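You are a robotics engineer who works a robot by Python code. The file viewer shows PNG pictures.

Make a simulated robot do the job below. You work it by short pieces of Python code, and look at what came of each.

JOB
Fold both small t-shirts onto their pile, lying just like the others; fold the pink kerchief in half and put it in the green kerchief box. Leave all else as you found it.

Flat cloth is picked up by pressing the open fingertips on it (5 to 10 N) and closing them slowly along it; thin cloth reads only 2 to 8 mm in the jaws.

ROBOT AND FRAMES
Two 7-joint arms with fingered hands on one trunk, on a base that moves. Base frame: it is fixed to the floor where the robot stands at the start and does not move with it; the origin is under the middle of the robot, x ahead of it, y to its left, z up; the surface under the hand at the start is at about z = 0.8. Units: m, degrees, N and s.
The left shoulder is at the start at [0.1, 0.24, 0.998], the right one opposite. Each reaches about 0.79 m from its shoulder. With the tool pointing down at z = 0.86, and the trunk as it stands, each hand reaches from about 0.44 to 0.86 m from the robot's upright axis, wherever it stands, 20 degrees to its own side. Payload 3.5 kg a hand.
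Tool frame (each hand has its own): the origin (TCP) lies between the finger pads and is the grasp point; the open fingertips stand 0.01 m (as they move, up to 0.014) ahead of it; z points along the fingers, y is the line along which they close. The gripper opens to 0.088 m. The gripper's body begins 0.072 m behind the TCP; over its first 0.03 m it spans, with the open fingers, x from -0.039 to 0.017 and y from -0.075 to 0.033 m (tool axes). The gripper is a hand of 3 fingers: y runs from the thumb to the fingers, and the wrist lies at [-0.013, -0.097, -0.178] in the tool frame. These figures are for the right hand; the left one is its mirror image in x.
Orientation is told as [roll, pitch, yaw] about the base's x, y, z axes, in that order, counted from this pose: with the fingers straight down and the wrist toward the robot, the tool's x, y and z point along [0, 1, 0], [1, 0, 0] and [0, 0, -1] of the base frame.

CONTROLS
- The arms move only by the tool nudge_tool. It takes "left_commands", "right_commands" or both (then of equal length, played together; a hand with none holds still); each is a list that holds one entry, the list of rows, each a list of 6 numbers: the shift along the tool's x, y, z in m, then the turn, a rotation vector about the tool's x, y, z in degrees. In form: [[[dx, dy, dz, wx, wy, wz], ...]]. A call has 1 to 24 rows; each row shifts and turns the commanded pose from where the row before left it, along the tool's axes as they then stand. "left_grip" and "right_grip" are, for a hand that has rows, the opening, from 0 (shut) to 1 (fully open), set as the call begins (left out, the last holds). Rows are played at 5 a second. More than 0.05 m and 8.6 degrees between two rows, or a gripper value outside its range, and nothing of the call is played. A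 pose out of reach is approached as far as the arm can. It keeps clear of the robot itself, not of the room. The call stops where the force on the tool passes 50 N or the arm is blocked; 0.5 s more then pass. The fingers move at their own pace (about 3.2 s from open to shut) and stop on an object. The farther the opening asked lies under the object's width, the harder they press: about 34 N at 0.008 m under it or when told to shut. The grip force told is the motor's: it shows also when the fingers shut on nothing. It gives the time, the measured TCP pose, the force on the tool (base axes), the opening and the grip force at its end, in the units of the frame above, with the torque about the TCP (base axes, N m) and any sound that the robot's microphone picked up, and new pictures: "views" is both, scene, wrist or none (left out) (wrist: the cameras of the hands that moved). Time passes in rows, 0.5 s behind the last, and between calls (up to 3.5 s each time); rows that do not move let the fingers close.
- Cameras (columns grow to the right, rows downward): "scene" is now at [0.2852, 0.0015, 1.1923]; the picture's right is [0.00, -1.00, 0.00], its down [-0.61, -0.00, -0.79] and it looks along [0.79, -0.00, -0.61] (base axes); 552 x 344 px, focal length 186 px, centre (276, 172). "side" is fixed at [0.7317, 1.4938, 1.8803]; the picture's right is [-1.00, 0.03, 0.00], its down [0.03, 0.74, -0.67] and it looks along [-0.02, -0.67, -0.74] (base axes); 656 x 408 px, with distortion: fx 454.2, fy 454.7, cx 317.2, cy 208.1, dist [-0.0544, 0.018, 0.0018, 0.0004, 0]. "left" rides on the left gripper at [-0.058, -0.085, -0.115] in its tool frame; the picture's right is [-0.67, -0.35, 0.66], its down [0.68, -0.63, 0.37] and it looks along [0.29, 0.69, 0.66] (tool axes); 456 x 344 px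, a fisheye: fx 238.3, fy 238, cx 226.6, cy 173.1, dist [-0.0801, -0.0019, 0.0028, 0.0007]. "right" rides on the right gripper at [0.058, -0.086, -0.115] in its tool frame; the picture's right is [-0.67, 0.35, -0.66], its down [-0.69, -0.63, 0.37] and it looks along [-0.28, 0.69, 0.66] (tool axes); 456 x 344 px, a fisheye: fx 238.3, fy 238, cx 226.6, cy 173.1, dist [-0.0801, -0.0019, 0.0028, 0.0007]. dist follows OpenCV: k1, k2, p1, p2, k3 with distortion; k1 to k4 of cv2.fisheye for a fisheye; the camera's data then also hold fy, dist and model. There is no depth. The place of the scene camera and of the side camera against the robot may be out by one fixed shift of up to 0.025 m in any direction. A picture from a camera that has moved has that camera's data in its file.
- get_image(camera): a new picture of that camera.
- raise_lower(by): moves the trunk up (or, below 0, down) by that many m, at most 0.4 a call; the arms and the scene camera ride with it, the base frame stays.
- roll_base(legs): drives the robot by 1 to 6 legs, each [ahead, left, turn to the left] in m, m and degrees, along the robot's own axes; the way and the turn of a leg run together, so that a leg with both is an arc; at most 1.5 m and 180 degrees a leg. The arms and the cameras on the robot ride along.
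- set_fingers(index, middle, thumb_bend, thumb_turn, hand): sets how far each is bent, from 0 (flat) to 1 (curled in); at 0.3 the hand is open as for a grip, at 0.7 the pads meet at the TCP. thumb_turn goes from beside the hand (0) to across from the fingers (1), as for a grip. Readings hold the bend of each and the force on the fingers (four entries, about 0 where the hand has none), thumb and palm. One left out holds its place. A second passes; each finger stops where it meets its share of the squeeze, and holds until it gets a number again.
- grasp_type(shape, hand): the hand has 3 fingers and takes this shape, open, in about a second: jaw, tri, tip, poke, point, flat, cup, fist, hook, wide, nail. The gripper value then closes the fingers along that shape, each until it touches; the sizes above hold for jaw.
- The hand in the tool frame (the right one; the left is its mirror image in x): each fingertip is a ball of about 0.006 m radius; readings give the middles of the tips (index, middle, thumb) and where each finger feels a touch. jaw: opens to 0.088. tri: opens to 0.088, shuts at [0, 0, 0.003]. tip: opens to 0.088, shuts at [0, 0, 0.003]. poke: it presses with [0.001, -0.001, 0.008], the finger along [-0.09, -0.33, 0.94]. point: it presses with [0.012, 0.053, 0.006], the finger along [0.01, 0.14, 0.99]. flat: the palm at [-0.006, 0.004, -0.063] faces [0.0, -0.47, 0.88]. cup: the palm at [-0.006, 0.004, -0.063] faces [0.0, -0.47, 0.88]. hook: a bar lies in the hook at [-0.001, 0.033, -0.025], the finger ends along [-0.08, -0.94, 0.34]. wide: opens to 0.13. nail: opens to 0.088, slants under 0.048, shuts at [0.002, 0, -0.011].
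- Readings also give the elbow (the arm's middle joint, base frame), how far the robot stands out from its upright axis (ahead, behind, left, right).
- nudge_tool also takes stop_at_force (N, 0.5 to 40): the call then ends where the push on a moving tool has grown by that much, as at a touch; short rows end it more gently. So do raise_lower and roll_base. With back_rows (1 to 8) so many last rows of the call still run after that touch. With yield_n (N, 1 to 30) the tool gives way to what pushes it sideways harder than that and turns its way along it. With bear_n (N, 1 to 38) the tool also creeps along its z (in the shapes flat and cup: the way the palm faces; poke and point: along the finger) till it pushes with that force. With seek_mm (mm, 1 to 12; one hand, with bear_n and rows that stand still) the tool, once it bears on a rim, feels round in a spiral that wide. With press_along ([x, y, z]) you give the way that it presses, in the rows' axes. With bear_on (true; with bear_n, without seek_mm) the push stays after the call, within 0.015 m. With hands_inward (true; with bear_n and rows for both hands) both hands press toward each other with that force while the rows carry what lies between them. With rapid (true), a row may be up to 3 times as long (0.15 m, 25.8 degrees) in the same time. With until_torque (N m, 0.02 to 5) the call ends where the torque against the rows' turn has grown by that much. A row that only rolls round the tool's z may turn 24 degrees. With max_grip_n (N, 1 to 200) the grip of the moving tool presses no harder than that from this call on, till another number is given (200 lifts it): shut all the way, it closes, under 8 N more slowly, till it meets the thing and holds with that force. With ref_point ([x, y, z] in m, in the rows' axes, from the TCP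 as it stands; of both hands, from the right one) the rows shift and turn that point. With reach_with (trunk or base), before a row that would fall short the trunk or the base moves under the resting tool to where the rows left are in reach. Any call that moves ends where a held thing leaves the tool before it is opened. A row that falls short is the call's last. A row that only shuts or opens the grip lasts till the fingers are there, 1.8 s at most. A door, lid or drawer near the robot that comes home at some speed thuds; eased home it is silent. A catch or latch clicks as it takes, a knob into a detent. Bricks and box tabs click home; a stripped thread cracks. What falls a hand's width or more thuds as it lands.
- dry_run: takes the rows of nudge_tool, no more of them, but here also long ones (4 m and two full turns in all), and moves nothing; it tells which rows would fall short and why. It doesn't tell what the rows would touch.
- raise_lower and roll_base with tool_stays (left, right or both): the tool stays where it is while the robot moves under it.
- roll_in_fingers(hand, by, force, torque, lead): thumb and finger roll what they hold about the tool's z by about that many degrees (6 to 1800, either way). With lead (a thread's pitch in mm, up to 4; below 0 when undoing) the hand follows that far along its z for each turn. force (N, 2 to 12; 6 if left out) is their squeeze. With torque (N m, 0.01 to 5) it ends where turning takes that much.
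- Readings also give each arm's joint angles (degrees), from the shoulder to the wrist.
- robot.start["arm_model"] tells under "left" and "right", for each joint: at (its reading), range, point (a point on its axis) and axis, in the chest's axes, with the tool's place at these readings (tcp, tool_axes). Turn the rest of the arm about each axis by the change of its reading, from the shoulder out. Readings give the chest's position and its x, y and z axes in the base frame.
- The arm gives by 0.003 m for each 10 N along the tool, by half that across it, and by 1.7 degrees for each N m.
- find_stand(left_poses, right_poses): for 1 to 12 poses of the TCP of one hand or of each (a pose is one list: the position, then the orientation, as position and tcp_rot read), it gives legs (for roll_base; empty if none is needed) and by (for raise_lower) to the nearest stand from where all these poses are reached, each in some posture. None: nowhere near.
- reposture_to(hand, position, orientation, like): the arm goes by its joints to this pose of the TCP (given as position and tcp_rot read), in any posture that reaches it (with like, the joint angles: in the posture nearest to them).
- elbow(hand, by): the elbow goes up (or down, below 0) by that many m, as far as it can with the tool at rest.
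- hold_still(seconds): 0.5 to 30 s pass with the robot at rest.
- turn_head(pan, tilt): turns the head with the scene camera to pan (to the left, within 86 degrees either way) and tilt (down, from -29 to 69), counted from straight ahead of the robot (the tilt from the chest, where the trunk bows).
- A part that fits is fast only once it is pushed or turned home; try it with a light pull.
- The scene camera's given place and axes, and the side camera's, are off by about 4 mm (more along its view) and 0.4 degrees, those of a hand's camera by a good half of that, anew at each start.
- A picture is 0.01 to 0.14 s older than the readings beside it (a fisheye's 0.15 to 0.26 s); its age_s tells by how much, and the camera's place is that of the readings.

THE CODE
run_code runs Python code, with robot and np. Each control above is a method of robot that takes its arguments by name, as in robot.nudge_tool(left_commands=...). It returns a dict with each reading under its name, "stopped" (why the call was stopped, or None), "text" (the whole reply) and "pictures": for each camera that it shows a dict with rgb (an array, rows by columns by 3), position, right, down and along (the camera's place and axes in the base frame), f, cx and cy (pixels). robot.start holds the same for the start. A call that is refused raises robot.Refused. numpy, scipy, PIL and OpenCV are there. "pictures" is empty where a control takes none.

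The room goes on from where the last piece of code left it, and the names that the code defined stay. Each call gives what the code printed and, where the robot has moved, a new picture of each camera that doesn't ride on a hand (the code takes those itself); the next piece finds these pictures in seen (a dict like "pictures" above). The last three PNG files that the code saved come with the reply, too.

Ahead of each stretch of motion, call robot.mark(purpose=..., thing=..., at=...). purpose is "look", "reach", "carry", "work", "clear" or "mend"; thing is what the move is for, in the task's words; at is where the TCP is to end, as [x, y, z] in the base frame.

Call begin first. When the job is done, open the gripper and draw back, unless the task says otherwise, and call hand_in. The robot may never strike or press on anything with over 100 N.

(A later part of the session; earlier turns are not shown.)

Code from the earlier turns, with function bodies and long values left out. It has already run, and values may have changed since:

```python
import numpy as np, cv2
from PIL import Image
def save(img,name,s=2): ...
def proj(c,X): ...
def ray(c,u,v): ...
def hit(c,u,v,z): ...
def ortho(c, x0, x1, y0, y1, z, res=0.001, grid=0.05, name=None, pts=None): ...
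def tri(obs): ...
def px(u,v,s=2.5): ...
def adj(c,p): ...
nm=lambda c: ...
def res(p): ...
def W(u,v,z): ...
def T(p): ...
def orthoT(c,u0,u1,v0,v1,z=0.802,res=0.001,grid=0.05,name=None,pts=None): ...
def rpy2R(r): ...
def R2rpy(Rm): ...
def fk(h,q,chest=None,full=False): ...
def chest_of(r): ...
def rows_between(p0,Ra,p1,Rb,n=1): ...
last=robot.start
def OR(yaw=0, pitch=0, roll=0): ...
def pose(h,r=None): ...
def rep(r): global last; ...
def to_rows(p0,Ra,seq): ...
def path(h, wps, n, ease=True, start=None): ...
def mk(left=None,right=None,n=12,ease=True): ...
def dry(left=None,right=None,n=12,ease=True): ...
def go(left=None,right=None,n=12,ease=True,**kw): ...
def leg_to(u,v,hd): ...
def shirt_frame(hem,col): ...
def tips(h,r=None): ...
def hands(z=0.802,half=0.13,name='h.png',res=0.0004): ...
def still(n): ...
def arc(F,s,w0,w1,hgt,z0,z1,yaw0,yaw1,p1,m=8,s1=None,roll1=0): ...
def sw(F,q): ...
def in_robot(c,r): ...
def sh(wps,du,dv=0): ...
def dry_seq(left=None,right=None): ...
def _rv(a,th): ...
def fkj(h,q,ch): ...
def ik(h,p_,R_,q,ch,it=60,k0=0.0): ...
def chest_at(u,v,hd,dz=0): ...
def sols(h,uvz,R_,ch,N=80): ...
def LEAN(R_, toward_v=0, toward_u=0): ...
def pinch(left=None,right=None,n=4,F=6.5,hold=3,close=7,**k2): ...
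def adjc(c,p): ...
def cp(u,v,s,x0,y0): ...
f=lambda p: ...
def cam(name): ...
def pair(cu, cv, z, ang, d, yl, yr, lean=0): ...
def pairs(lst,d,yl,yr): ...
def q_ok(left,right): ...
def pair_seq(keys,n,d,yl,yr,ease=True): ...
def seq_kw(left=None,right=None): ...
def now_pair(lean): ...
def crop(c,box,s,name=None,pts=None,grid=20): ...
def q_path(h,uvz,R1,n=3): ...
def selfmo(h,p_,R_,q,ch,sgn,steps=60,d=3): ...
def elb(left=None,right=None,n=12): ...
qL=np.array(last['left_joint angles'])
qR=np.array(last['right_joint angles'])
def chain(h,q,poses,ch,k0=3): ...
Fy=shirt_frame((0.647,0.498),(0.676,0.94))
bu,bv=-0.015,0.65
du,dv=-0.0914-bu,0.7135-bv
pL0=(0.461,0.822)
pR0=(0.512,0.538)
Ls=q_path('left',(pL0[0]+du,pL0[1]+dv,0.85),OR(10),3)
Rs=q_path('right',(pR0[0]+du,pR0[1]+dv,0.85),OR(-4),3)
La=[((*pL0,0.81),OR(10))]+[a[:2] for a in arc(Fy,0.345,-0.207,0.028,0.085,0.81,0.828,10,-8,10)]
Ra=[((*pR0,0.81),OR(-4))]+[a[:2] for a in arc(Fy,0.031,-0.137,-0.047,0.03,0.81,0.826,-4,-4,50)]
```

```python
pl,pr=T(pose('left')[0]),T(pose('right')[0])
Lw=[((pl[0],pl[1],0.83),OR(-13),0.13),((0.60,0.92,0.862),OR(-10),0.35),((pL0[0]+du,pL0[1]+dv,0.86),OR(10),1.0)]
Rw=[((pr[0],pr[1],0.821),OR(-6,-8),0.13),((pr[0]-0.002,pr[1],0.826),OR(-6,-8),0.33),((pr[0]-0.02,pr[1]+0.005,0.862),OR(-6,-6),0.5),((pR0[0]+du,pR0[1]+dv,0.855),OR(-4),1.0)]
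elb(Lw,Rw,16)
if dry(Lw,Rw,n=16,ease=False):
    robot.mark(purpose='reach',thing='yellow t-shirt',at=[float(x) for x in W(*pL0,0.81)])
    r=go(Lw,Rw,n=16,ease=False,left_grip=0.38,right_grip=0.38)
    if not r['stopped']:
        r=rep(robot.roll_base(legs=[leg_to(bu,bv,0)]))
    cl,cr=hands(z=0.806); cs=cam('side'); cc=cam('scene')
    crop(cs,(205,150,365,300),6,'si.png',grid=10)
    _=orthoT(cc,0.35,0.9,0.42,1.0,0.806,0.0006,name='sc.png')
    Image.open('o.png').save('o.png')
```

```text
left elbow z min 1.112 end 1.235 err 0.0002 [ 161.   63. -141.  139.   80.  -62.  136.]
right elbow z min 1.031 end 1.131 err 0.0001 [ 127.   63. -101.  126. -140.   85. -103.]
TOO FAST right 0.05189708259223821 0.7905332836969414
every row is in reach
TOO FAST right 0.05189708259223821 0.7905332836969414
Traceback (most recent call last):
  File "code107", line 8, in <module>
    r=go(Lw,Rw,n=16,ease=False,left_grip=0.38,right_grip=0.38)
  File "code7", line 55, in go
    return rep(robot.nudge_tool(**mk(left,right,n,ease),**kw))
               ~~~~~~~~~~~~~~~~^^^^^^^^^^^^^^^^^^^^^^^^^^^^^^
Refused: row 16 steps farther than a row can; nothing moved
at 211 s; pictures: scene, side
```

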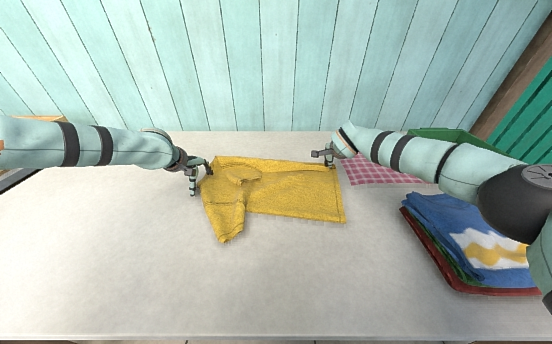

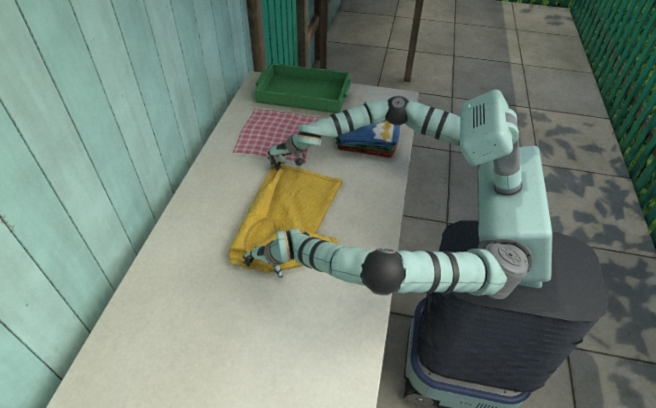

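```python
Lw=[((pl[0],pl[1],0.83),OR(-13),0.09),((0.60,0.92,0.862),OR(-10),0.3),((pL0[0]+du,pL0[1]+dv,0.86),OR(10),1.0)]
Rw=[((pr[0],pr[1],0.821),OR(-6,-8),0.08),((pr[0]-0.002,pr[1],0.826),OR(-6,-8),0.26),((pr[0]-0.02,pr[1]+0.005,0.862),OR(-6,-6),0.45),((pR0[0]+du,pR0[1]+dv,0.855),OR(-4),1.0)]
if dry(Lw,Rw,n=17):
    robot.mark(purpose='reach',thing='yellow t-shirt',at=[float(x) for x in W(*pL0,0.81)])
    r=go(Lw,Rw,n=17,left_grip=0.38,right_grip=0.38)
    if not r['stopped']:
        r=rep(robot.roll_base(legs=[leg_to(bu,bv,0)]))
    cl,cr=hands(z=0.806); cs=cam('side'); cc=cam('scene')
    crop(cs,(205,150,365,300),6,'si.png',grid=10)
    _=orthoT(cc,0.35,0.9,0.42,1.0,0.806,0.0006,name='sc.png')
    Image.open('o.png').save('o.png')
```

```text
every row is in reach
t 215.0 stopped: None
  left uvz [0.3846 0.8857 0.8604] rpy [ 0.3  0.7 10.3] F [-0.9, -1.7, 0.2] w 0.0329 gf 0.1 ff [0.1, 0.0, 0.0, 0.0, 0.0, 0.0] q [147.0, 72.6, -123.0, 140.3, 87.9, -78.2, 133.5] elb [0.22 1.12 1.19]
  right uvz [0.4353 0.6013 0.8532] rpy [ 0.   0.  -4.2] F [-0.1, -0.8, 0.0] w 0.0345 gf 0.1 ff [0.1, 0.0, 0.1, 0.1, 0.1, 0.0] q [126.9, 63.5, -100.2, 126.8, -140.5, 85.7, -103.3] elb [0.28 0.33 1.13]
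  base uv [-0.0914  0.7135] head -0.2 chest [-0.017  0.714  1.005] [-0.096, 0.358]
  > left joints allow a turn about the tool's z of: [140.0, -70.0]
  > right joints allow a turn about the tool's z of: [320.0, -50.0]
  > stops so far: 2
t 216.8 stopped: None
  left uvz [0.4599 0.8226 0.861 ] rpy [ 0.3  0.6 10.5] F [-1.8, -3.1, 0.6] w 0.0329 gf 0.0 ff [0.0, 0.1, 0.0, 0.1, 0.0, 0.1] q [147.2, 72.5, -123.0, 140.4, 88.0, -78.3, 133.6] elb [0.3  1.06 1.19]
  right uvz [0.5128 0.5392 0.8538] rpy [ 0.   0.  -3.9] F [0.3, 1.9, 0.1] w 0.0345 gf 0.0 ff [0.1, 0.0, 0.0, 0.0, 0.0, 0.0] q [126.9, 63.5, -100.1, 126.7, -140.5, 85.7, -103.4] elb [0.35 0.27 1.13]
  base uv [-0.0177  0.6482] head 0.0 chest [0.059 0.649 1.005] [-0.096, 0.358]
  > stops so far: 2
at 217 s; pictures: scene, side, si.png, sc.png, o.png
```

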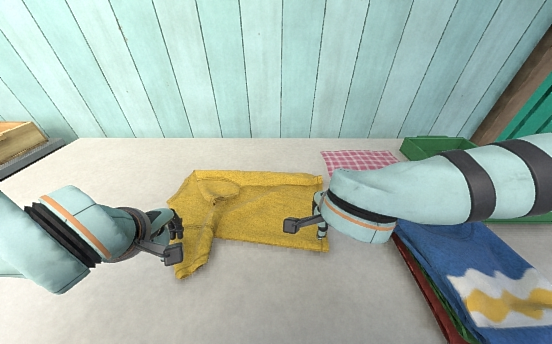

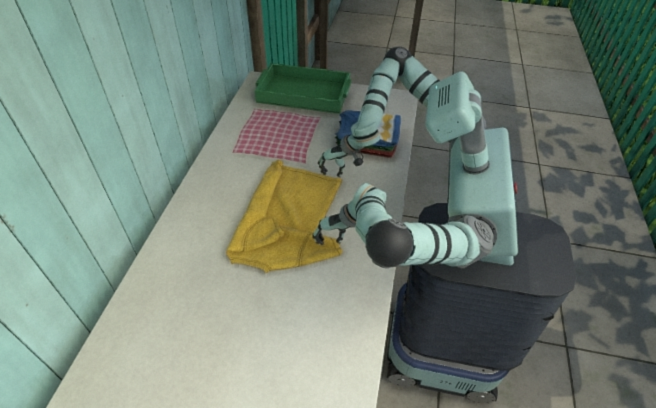

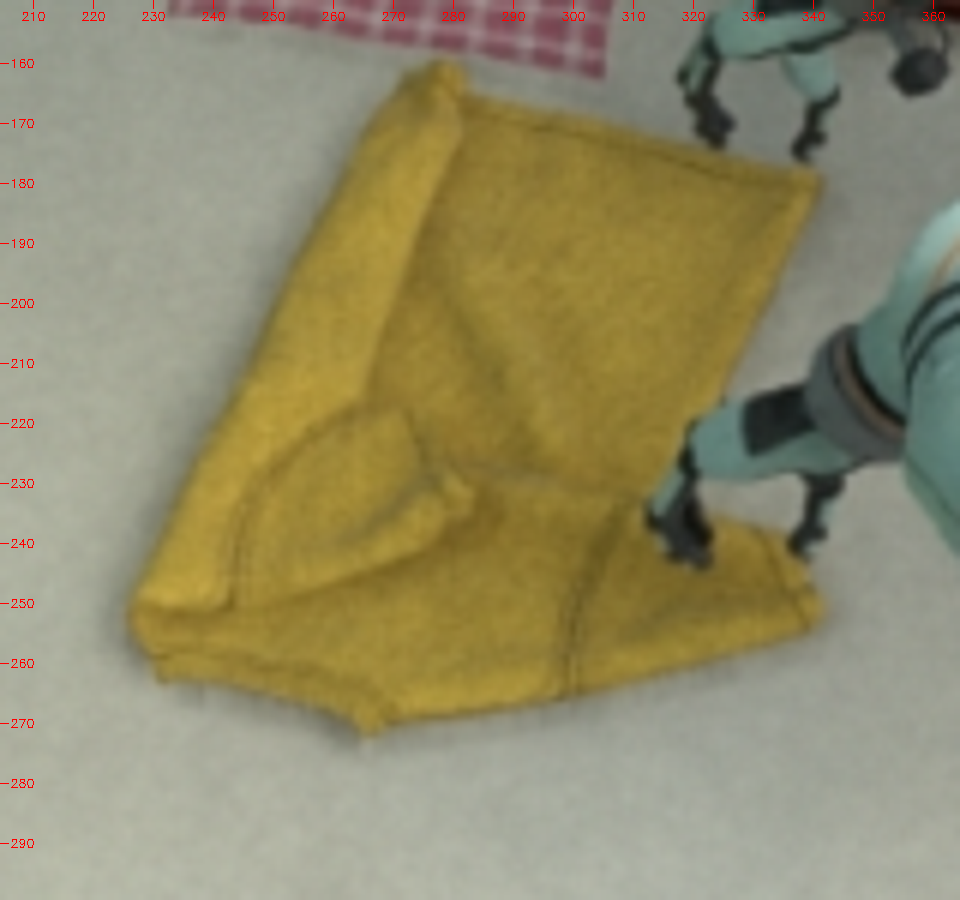

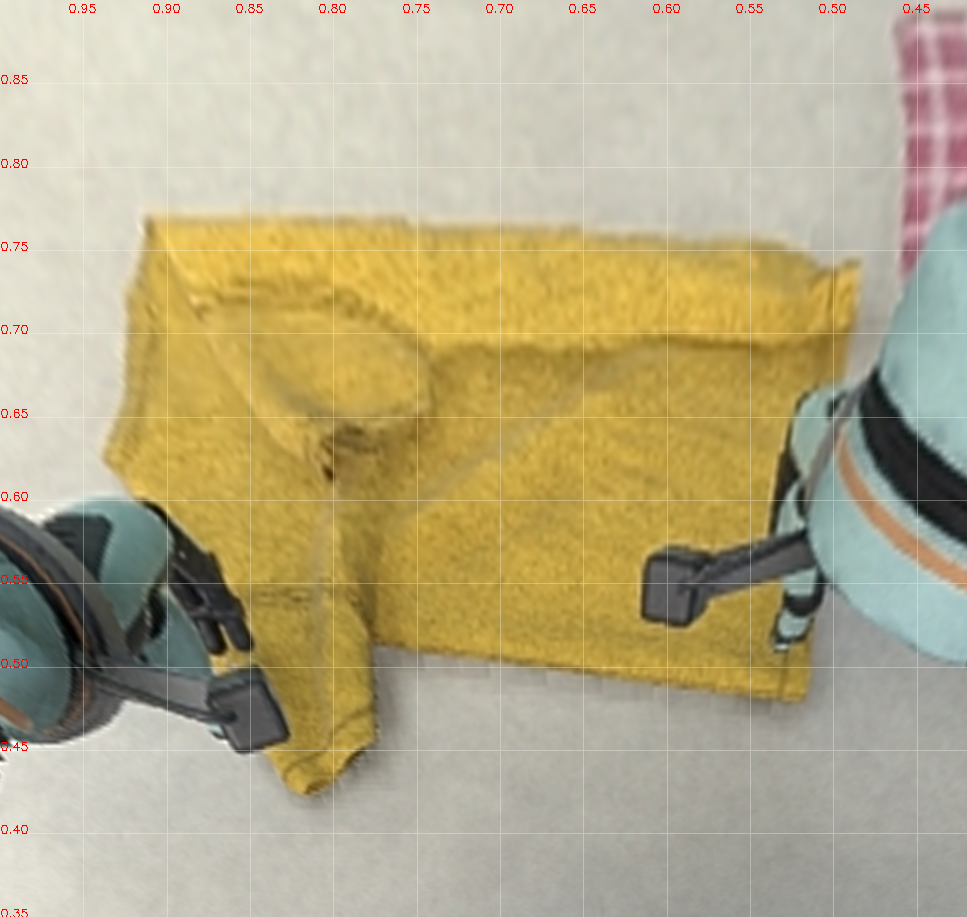

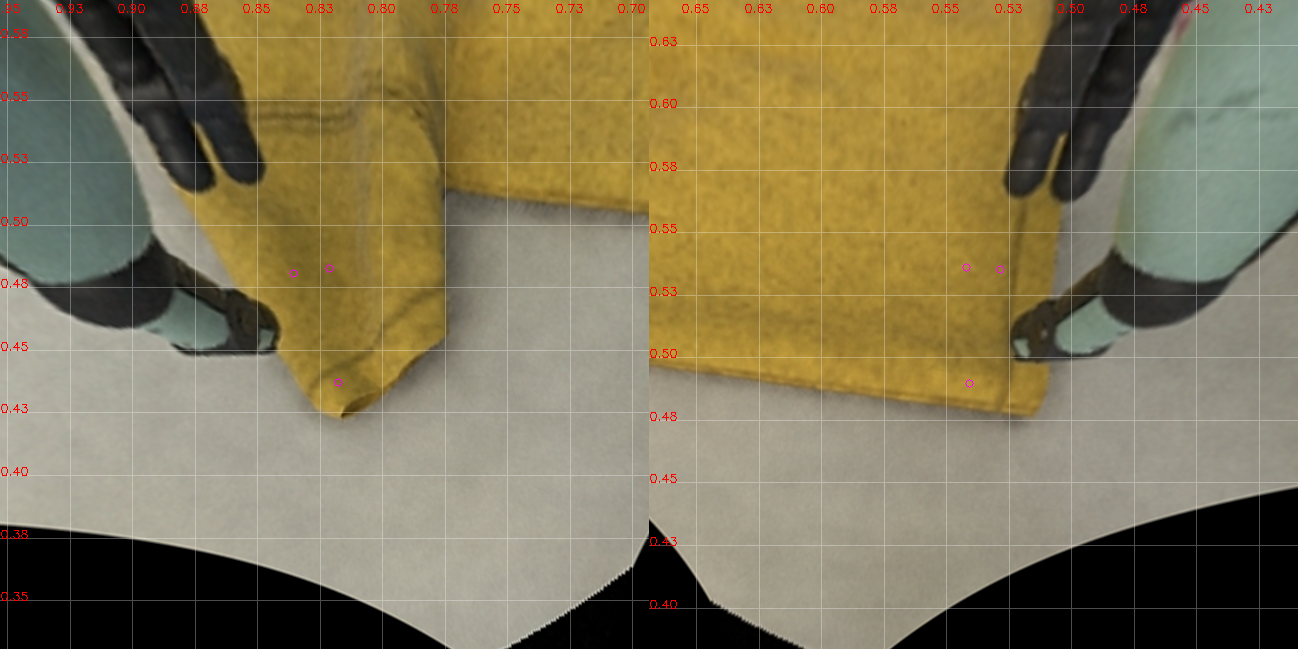

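```python
robot.mark(purpose='reach',thing='yellow t-shirt',at=[float(x) for x in W(0.461,0.822,0.81)])
r=pinch([((0.461,0.822,0.817),OR(10))],[((0.511,0.538,0.816),OR(-4))],n=4,F=7,hold=3,close=7,max_grip_n=14)
cl,cr=hands(z=0.806,half=0.1,res=0.0003)
print(last['left_fingertips'],last['right_fingertips'])
```

```text
t 218.5 stopped: None
  left uvz [0.4613 0.8216 0.8102] rpy [-0.1  0.1 10. ] F [-2.0, -0.2, 7.9] w 0.0338 gf 0.1 ff [0.1, 0.0, 0.0, 0.0, 0.0, 0.1] q [137.5, 68.7, -124.0, 140.6, 75.4, -78.3, 141.9] elb [0.33 1.05 1.16]
  right uvz [0.5118 0.5381 0.8158] rpy [ 0.   0.1 -4. ] F [-2.6, 0.0, 1.7] w 0.0345 gf 0.0 ff [0.0, 0.1, 0.1, 0.1, 0.0, 0.0] q [122.4, 61.4, -102.3, 126.9, -146.6, 84.4, -98.9] elb [0.37 0.27 1.11]
  base uv [-0.0177  0.6483] head 0.0 chest [0.059 0.649 1.005] [-0.096, 0.358]
  > left joints allow a turn about the tool's z of: [50.0, -30.0]
  > right joints allow a turn about the tool's z of: [320.0, -60.0]
  > stops so far: 2
t 219.4 stopped: None
  left uvz [0.4613 0.8217 0.8104] rpy [-0.1  0.1 10. ] F [-2.4, -1.3, 5.0] w 0.0338 gf 0.0 ff [0.1, 0.1, 0.0, 0.1, 0.0, 0.0] q [137.6, 68.7, -124.0, 140.6, 75.5, -78.3, 141.8] elb [0.32 1.05 1.16]
  right uvz [0.5113 0.5382 0.8128] rpy [ 0.   0.  -3.9] F [-2.7, -0.5, 0.8] w 0.0345 gf 0.1 ff [0.0, 0.1, 0.0, 0.0, 0.0, 0.0] q [122.0, 61.2, -102.5, 127.0, -147.2, 84.4, -98.5] elb [0.37 0.27 1.11]
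  base uv [-0.0177  0.6483] head 0.0 chest [0.059 0.649 1.005] [-0.096, 0.358]
  > left joints allow a turn about the tool's z of: [50.0, -30.0]
  > right joints allow a turn about the tool's z of: [320.0, -60.0]
  > stops so far: 2
left tips [[0.4849, 0.8202, 0.8071], [0.4822, 0.8348, 0.8072], [0.438, 0.8168, 0.8084]]
right tips [[0.5348, 0.5412, 0.8102], [0.534, 0.5276, 0.8093], [0.4883, 0.5399, 0.8103]]
t 223.1 stopped: None
  left uvz [0.4607 0.8218 0.8111] rpy [-0.2  0.1  9.9] F [-2.5, -1.6, 5.8] w 0.0 gf 14.6 ff [0.0, 0.0, 0.0, 0.0, 0.0, 0.1] q [137.5, 68.8, -123.9, 140.5, 75.6, -78.1, 141.6] elb [0.32 1.05 1.16]
  right uvz [0.5115 0.5382 0.8117] rpy [-0.  -0.1 -3.9] F [-3.8, 2.4, 8.1] w 0.0 gf 13.9 ff [0.1, 0.0, 0.0, 0.1, 0.0, 0.0] q [121.7, 61.2, -102.6, 126.8, -147.5, 84.2, -98.4] elb [0.37 0.27 1.11]
  base uv [-0.0177  0.6483] head 0.0 chest [0.058 0.649 1.005] [-0.096, 0.358]
  > left joints allow a turn about the tool's z of: [50.0, -30.0]
  > right joints allow a turn about the tool's z of: [320.0, -60.0]
  > stops so far: 2
[[-0.0049, 0.0019, 0.0033], [0.0074, 0.0019, 0.0041], [-0.0006, -0.0078, 0.0039]] [[0.0056, 0.0024, 0.0045], [-0.0117, -0.0001, 0.0039], [-0.0005, -0.006, 0.0033]]
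at 223 s; pictures: scene, side, h.png, o.png
```

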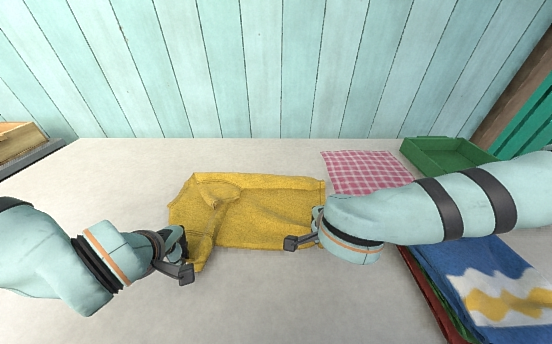

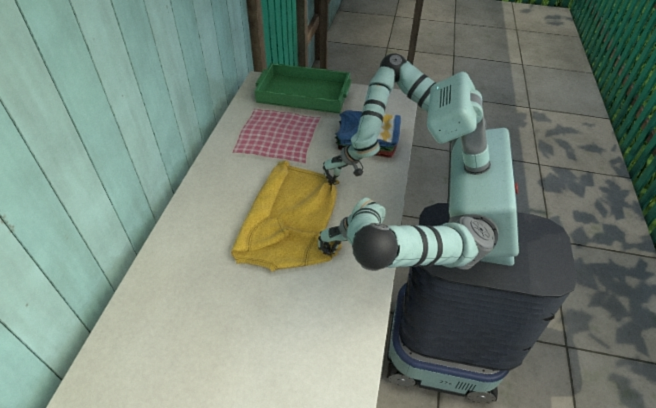

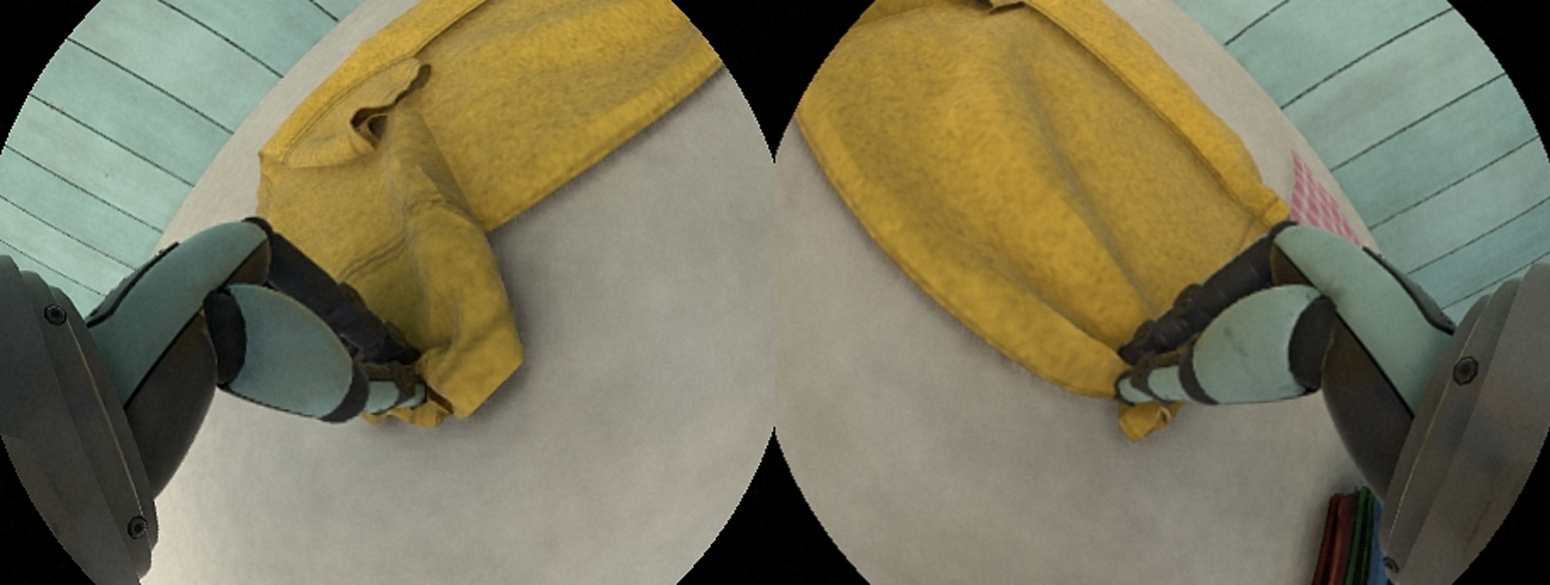

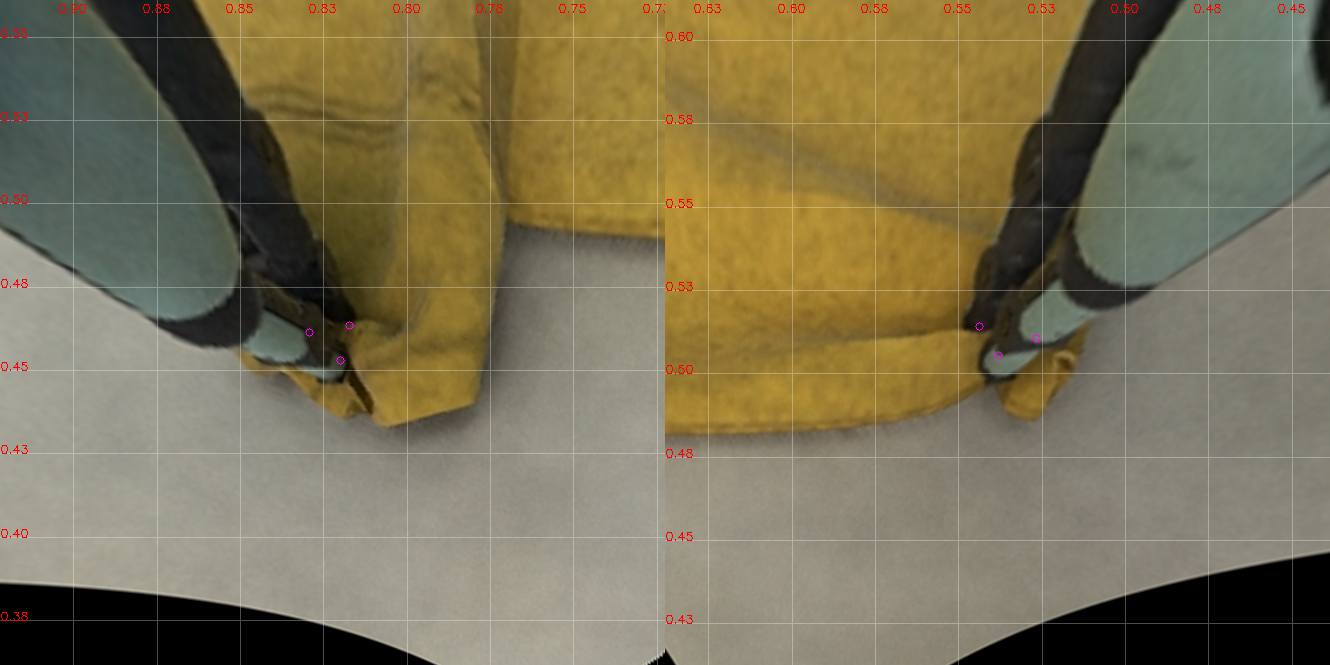

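```python
cs=cam('side'); cc=cam('scene')
a=orthoT(cc,0.40,0.82,0.44,1.0,0.808,0.0006,grid=0.025); b=orthoT(cs,0.40,0.82,0.44,1.0,0.808,0.0006,grid=0.025)
Image.fromarray(np.vstack([a,b])).save('sc.png')
```

```text
at 223 s; pictures: sc.png
```

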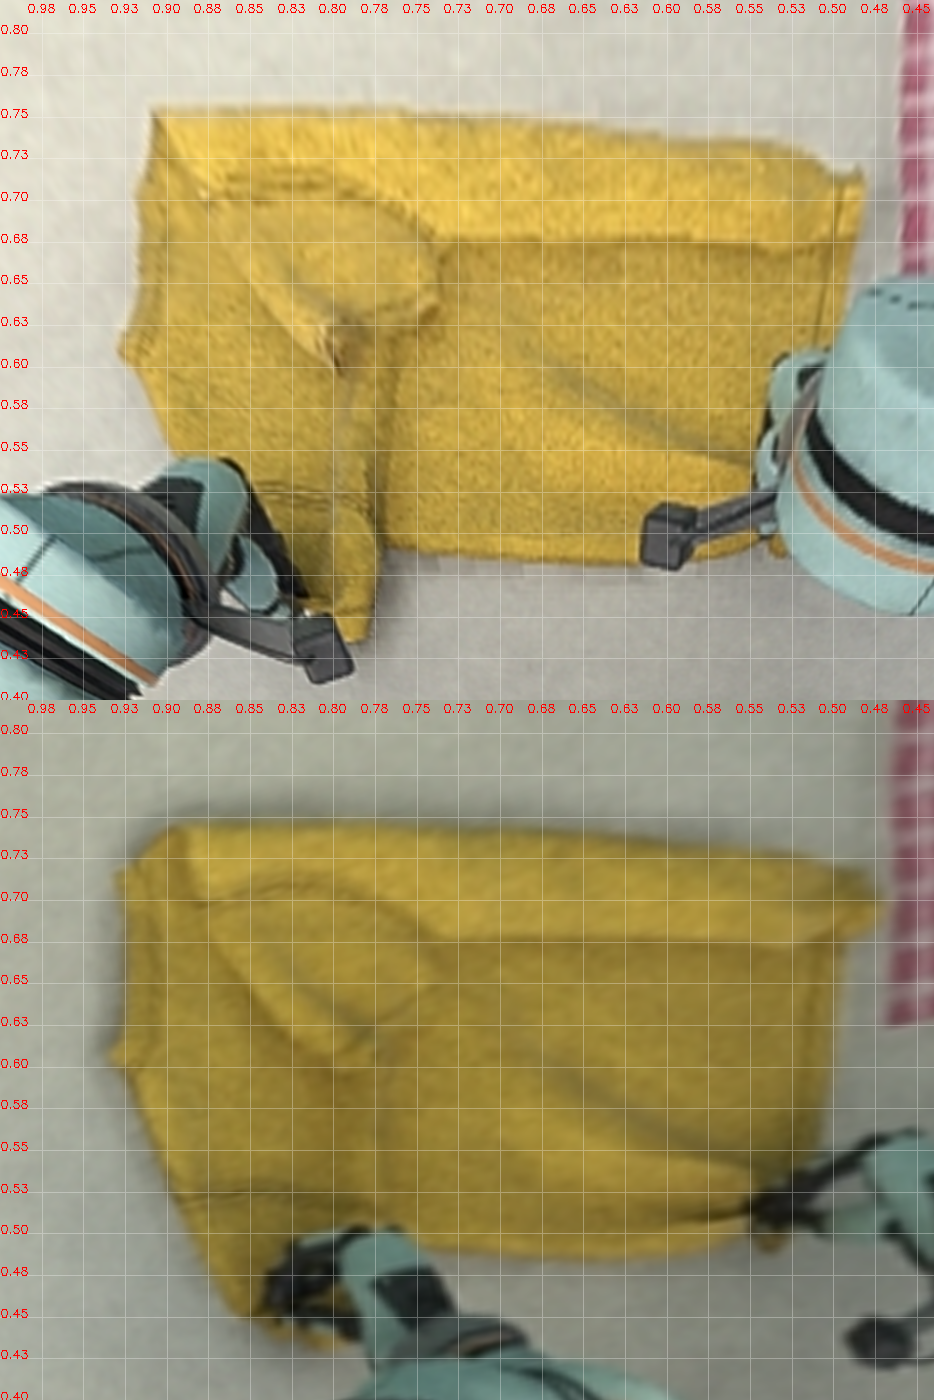

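```python
Fy=shirt_frame((0.632,0.498),(0.661,0.93))
sL,wL=sw(Fy,T(pose('left')[0])); sR,wR=sw(Fy,T(pose('right')[0])); print(sL,wL,sR,wR)
La=[]; m=8
for i in range(1,m+1):
    f=i/m; th=np.pi*f; g=(1-np.cos(th))/2
    s_=sL+(0.341-sL)*min(1,f*2.7)+0.006*np.sin(th)
    La.append((Fy(s_,wL+(-0.002-wL)*g,0.811+(0.830-0.811)*f+0.082*np.sin(th)),OR(10-16*min(1,f*2),10*f),f))
Ra=arc(Fy,sR,wR,-0.060,0.028,0.812,0.826,-4,-4,43,s1=sR-0.003)
elb(La,Ra,14)
if dry(La,Ra,n=14):
    robot.mark(purpose='work',thing='yellow t-shirt',at=[float(x) for x in W(*La[-1][0])])
    r=go(La,Ra,n=14)
    cl,cr=hands(z=0.815); cs=cam('side'); cc=cam('scene')
    a=orthoT(cc,0.46,0.82,0.44,1.0,0.812,0.0006,grid=0.025); b=orthoT(cs,0.46,0.82,0.44,1.0,0.812,0.0006,grid=0.025)
    Image.fromarray(np.vstack([a,b])).save('sc.png')
```

```text
0.3116 -0.1926 0.0321 -0.1229
left elbow z min 1.121 end 1.121 err 0.0002 [ 126.   59. -116.   85.  111.  -54.   60.]
right elbow z min 1.078 end 1.078 err 0.0000 [ 118.   46. -100.   70.  -94.   97. -162.]
every row is in reach
t 226.3 stopped: None
  left uvz [0.654  0.8388 0.8284] rpy [ 0.1  9.7 -6. ] F [-1.1, 0.2, 0.8] w 0.0 gf 14.0 ff [0.0, 0.0, 0.0, 0.0, 0.0, 0.0] q [125.9, 60.1, -113.8, 86.7, 108.5, -55.2, 62.6] elb [0.37 1.02 1.12]
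  right uvz [0.5746 0.5313 0.8228] rpy [ 0.  43.  -4.2] F [-2.5, 2.3, 2.5] w 0.0 gf 14.1 ff [0.1, 0.0, 0.0, 0.0, 0.1, 0.0] q [117.6, 47.1, -98.7, 72.1, -94.7, 96.4, -160.5] elb [0.4  0.33 1.08]
  base uv [-0.0177  0.6483] head 0.0 chest [0.061 0.65  1.005] [-0.096, 0.358]
  > left joints allow a turn about the tool's z of: [90.0, -100.0]
  > right joints allow a turn about the tool's z of: [70.0, -10.0]
  > stops so far: 2
at 227 s; pictures: scene, side, h.png, o.png, sc.png
```

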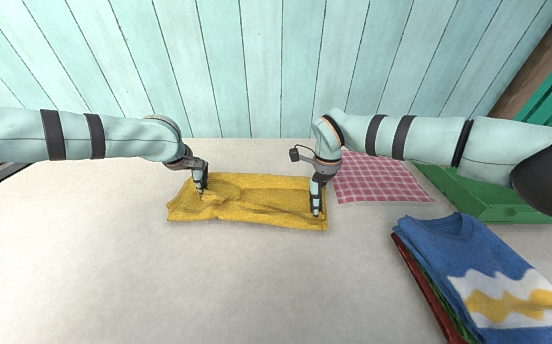

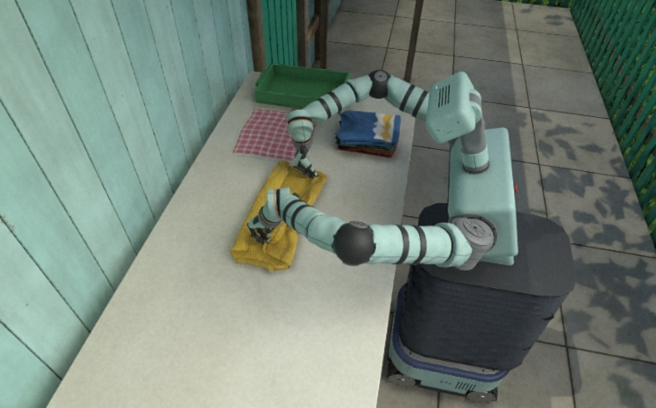

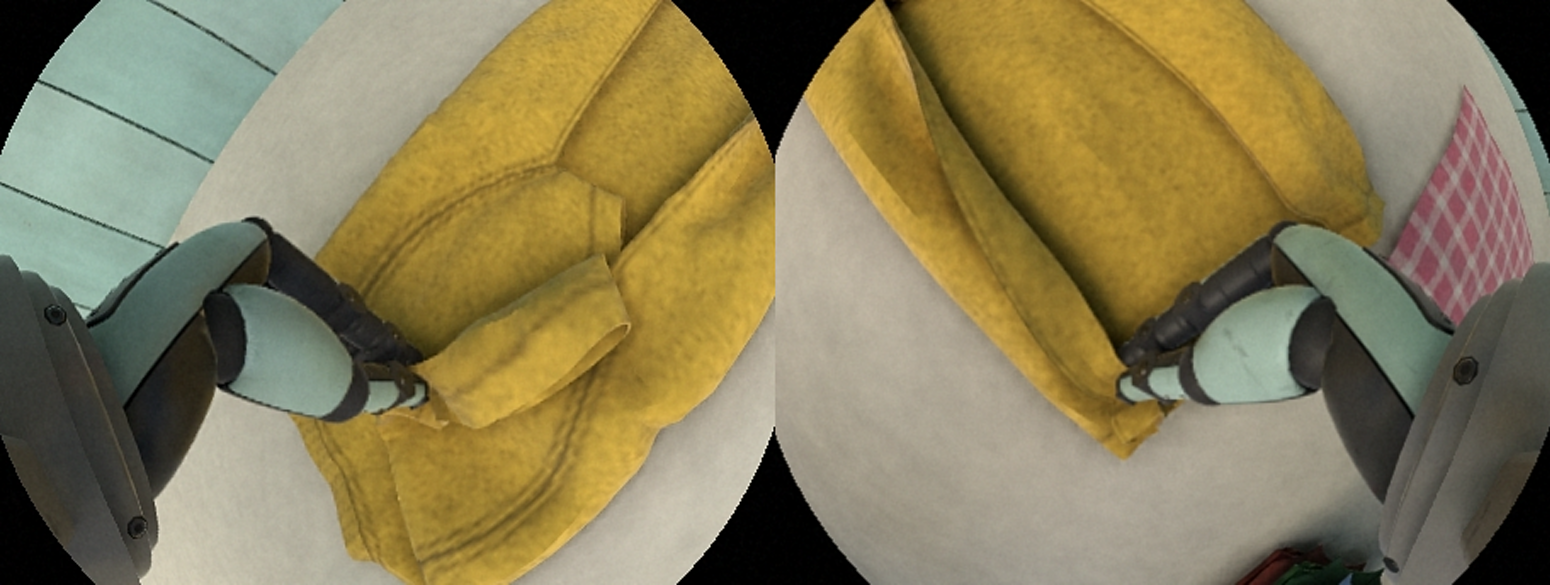

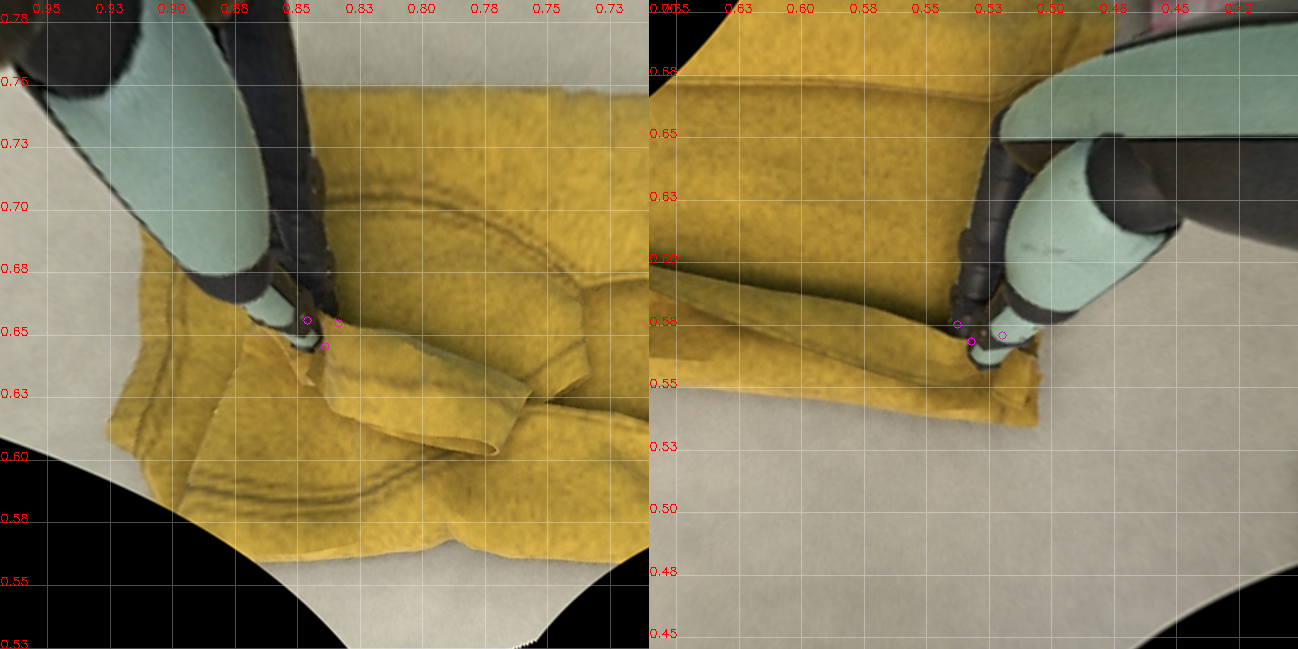

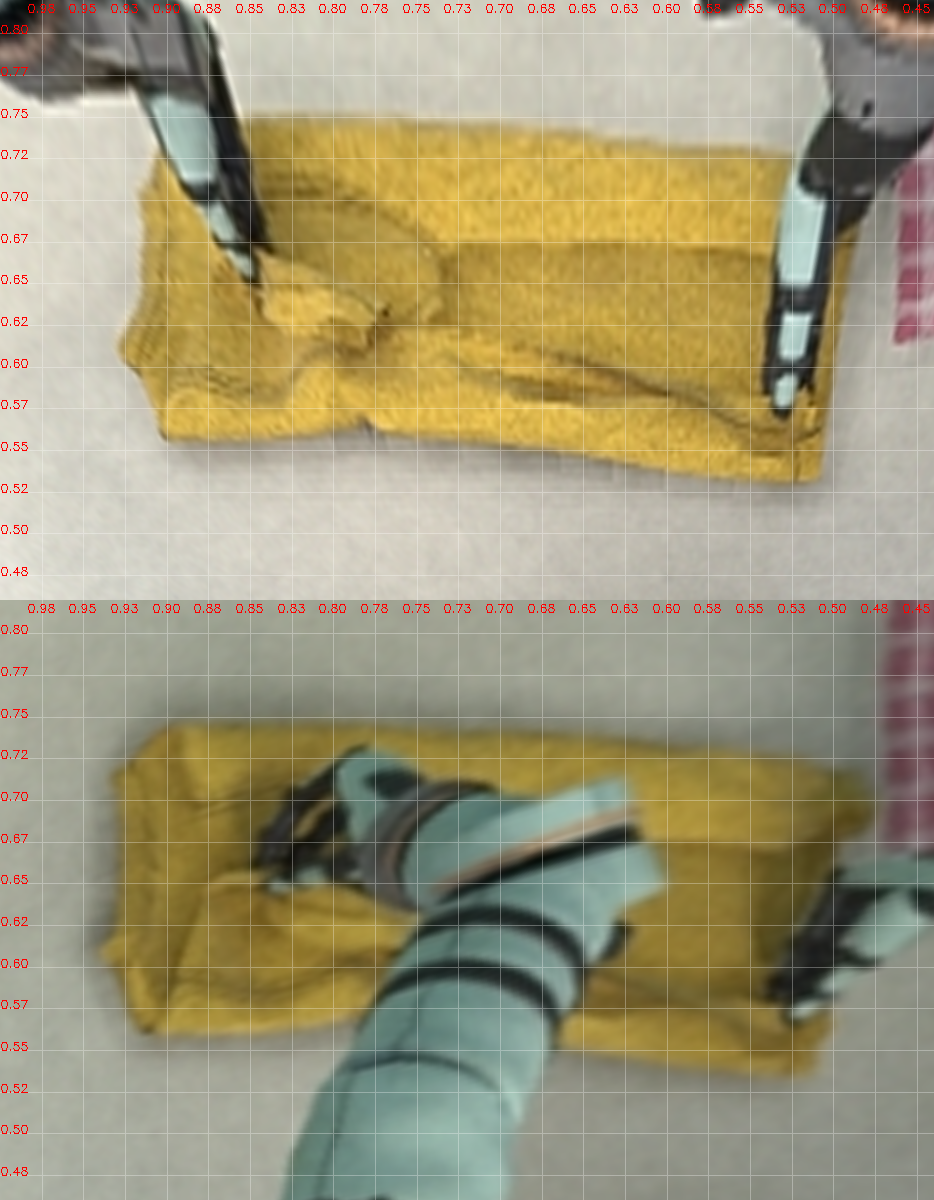

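```python
pl,pr=T(pose('left')[0]),T(pose('right')[0])
Lw=[((pl[0]+0.008,pl[1],0.829),OR(-6,10),0.15),((pl[0]+0.018,pl[1]-0.002,0.829),OR(-6,8),0.4),((pl[0]+0.062,pl[1]-0.012,0.831),OR(-8,3),0.75),((pl[0]+0.072,pl[1]-0.03,0.868),OR(-15,0),1.0)]
Rw=[((pr[0]+0.012,pr[1],0.826),OR(-4,43),0.15),((pr[0]+0.022,pr[1],0.829),OR(-4,36),0.4),((pr[0]+0.058,pr[1],0.824),OR(-4,12),0.75),((pr[0]+0.062,pr[1],0.86),OR(2,0),1.0)]
elb(Lw,Rw,12)
if dry(Lw,Rw,n=12,ease=False):
    robot.mark(purpose='clear',thing='yellow t-shirt',at=[float(x) for x in W(*Lw[-1][0])])
    r=go(Lw,Rw,n=12,ease=False,left_grip=0.33,right_grip=0.33)
    cl,cr=hands(z=0.815); cs=cam('side'); cc=cam('scene')
    a=orthoT(cc,0.46,0.82,0.44,1.0,0.812,0.0006,grid=0.025); b=orthoT(cs,0.46,0.82,0.44,1.0,0.812,0.0006,grid=0.025)
    Image.fromarray(np.vstack([a,b])).save('sc.png')
```

```text
left elbow z min 1.092 end 1.099 err 0.0003 [ 121.   53. -105.   69.  111.  -50.   43.]
right elbow z min 1.074 end 1.108 err 0.0003 [ 122.   58.  -99.   97. -128.   69. -125.]
every row is in reach
t 229.5 stopped: None
  left uvz [0.7263 0.8084 0.8681] rpy [  0.1   0.4 -14.7] F [-2.2, -1.7, 0.8] w 0.0281 gf 0.0 ff [0.0, 0.1, 0.1, 0.0, 0.0, 0.0] q [122.4, 53.1, -105.8, 69.8, 111.2, -50.9, 44.0] elb [0.39 0.99 1.1 ]
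  right uvz [0.6364 0.5308 0.8592] rpy [0.1 0.2 2. ] F [-0.1, -1.6, 0.5] w 0.0291 gf 0.0 ff [0.0, 0.1, 0.0, 0.0, 0.0, 0.1] q [122.2, 58.5, -98.6, 98.3, -127.9, 69.3, -125.4] elb [0.37 0.29 1.11]
  base uv [-0.0177  0.6483] head 0.0 chest [0.061 0.649 1.004] [-0.096, 0.358]
  > left joints allow a turn about the tool's z of: [50.0, -80.0]
  > right joints allow a turn about the tool's z of: [120.0, -30.0]
  > stops so far: 2
at 230 s; pictures: scene, side, h.png, o.png, sc.png
```

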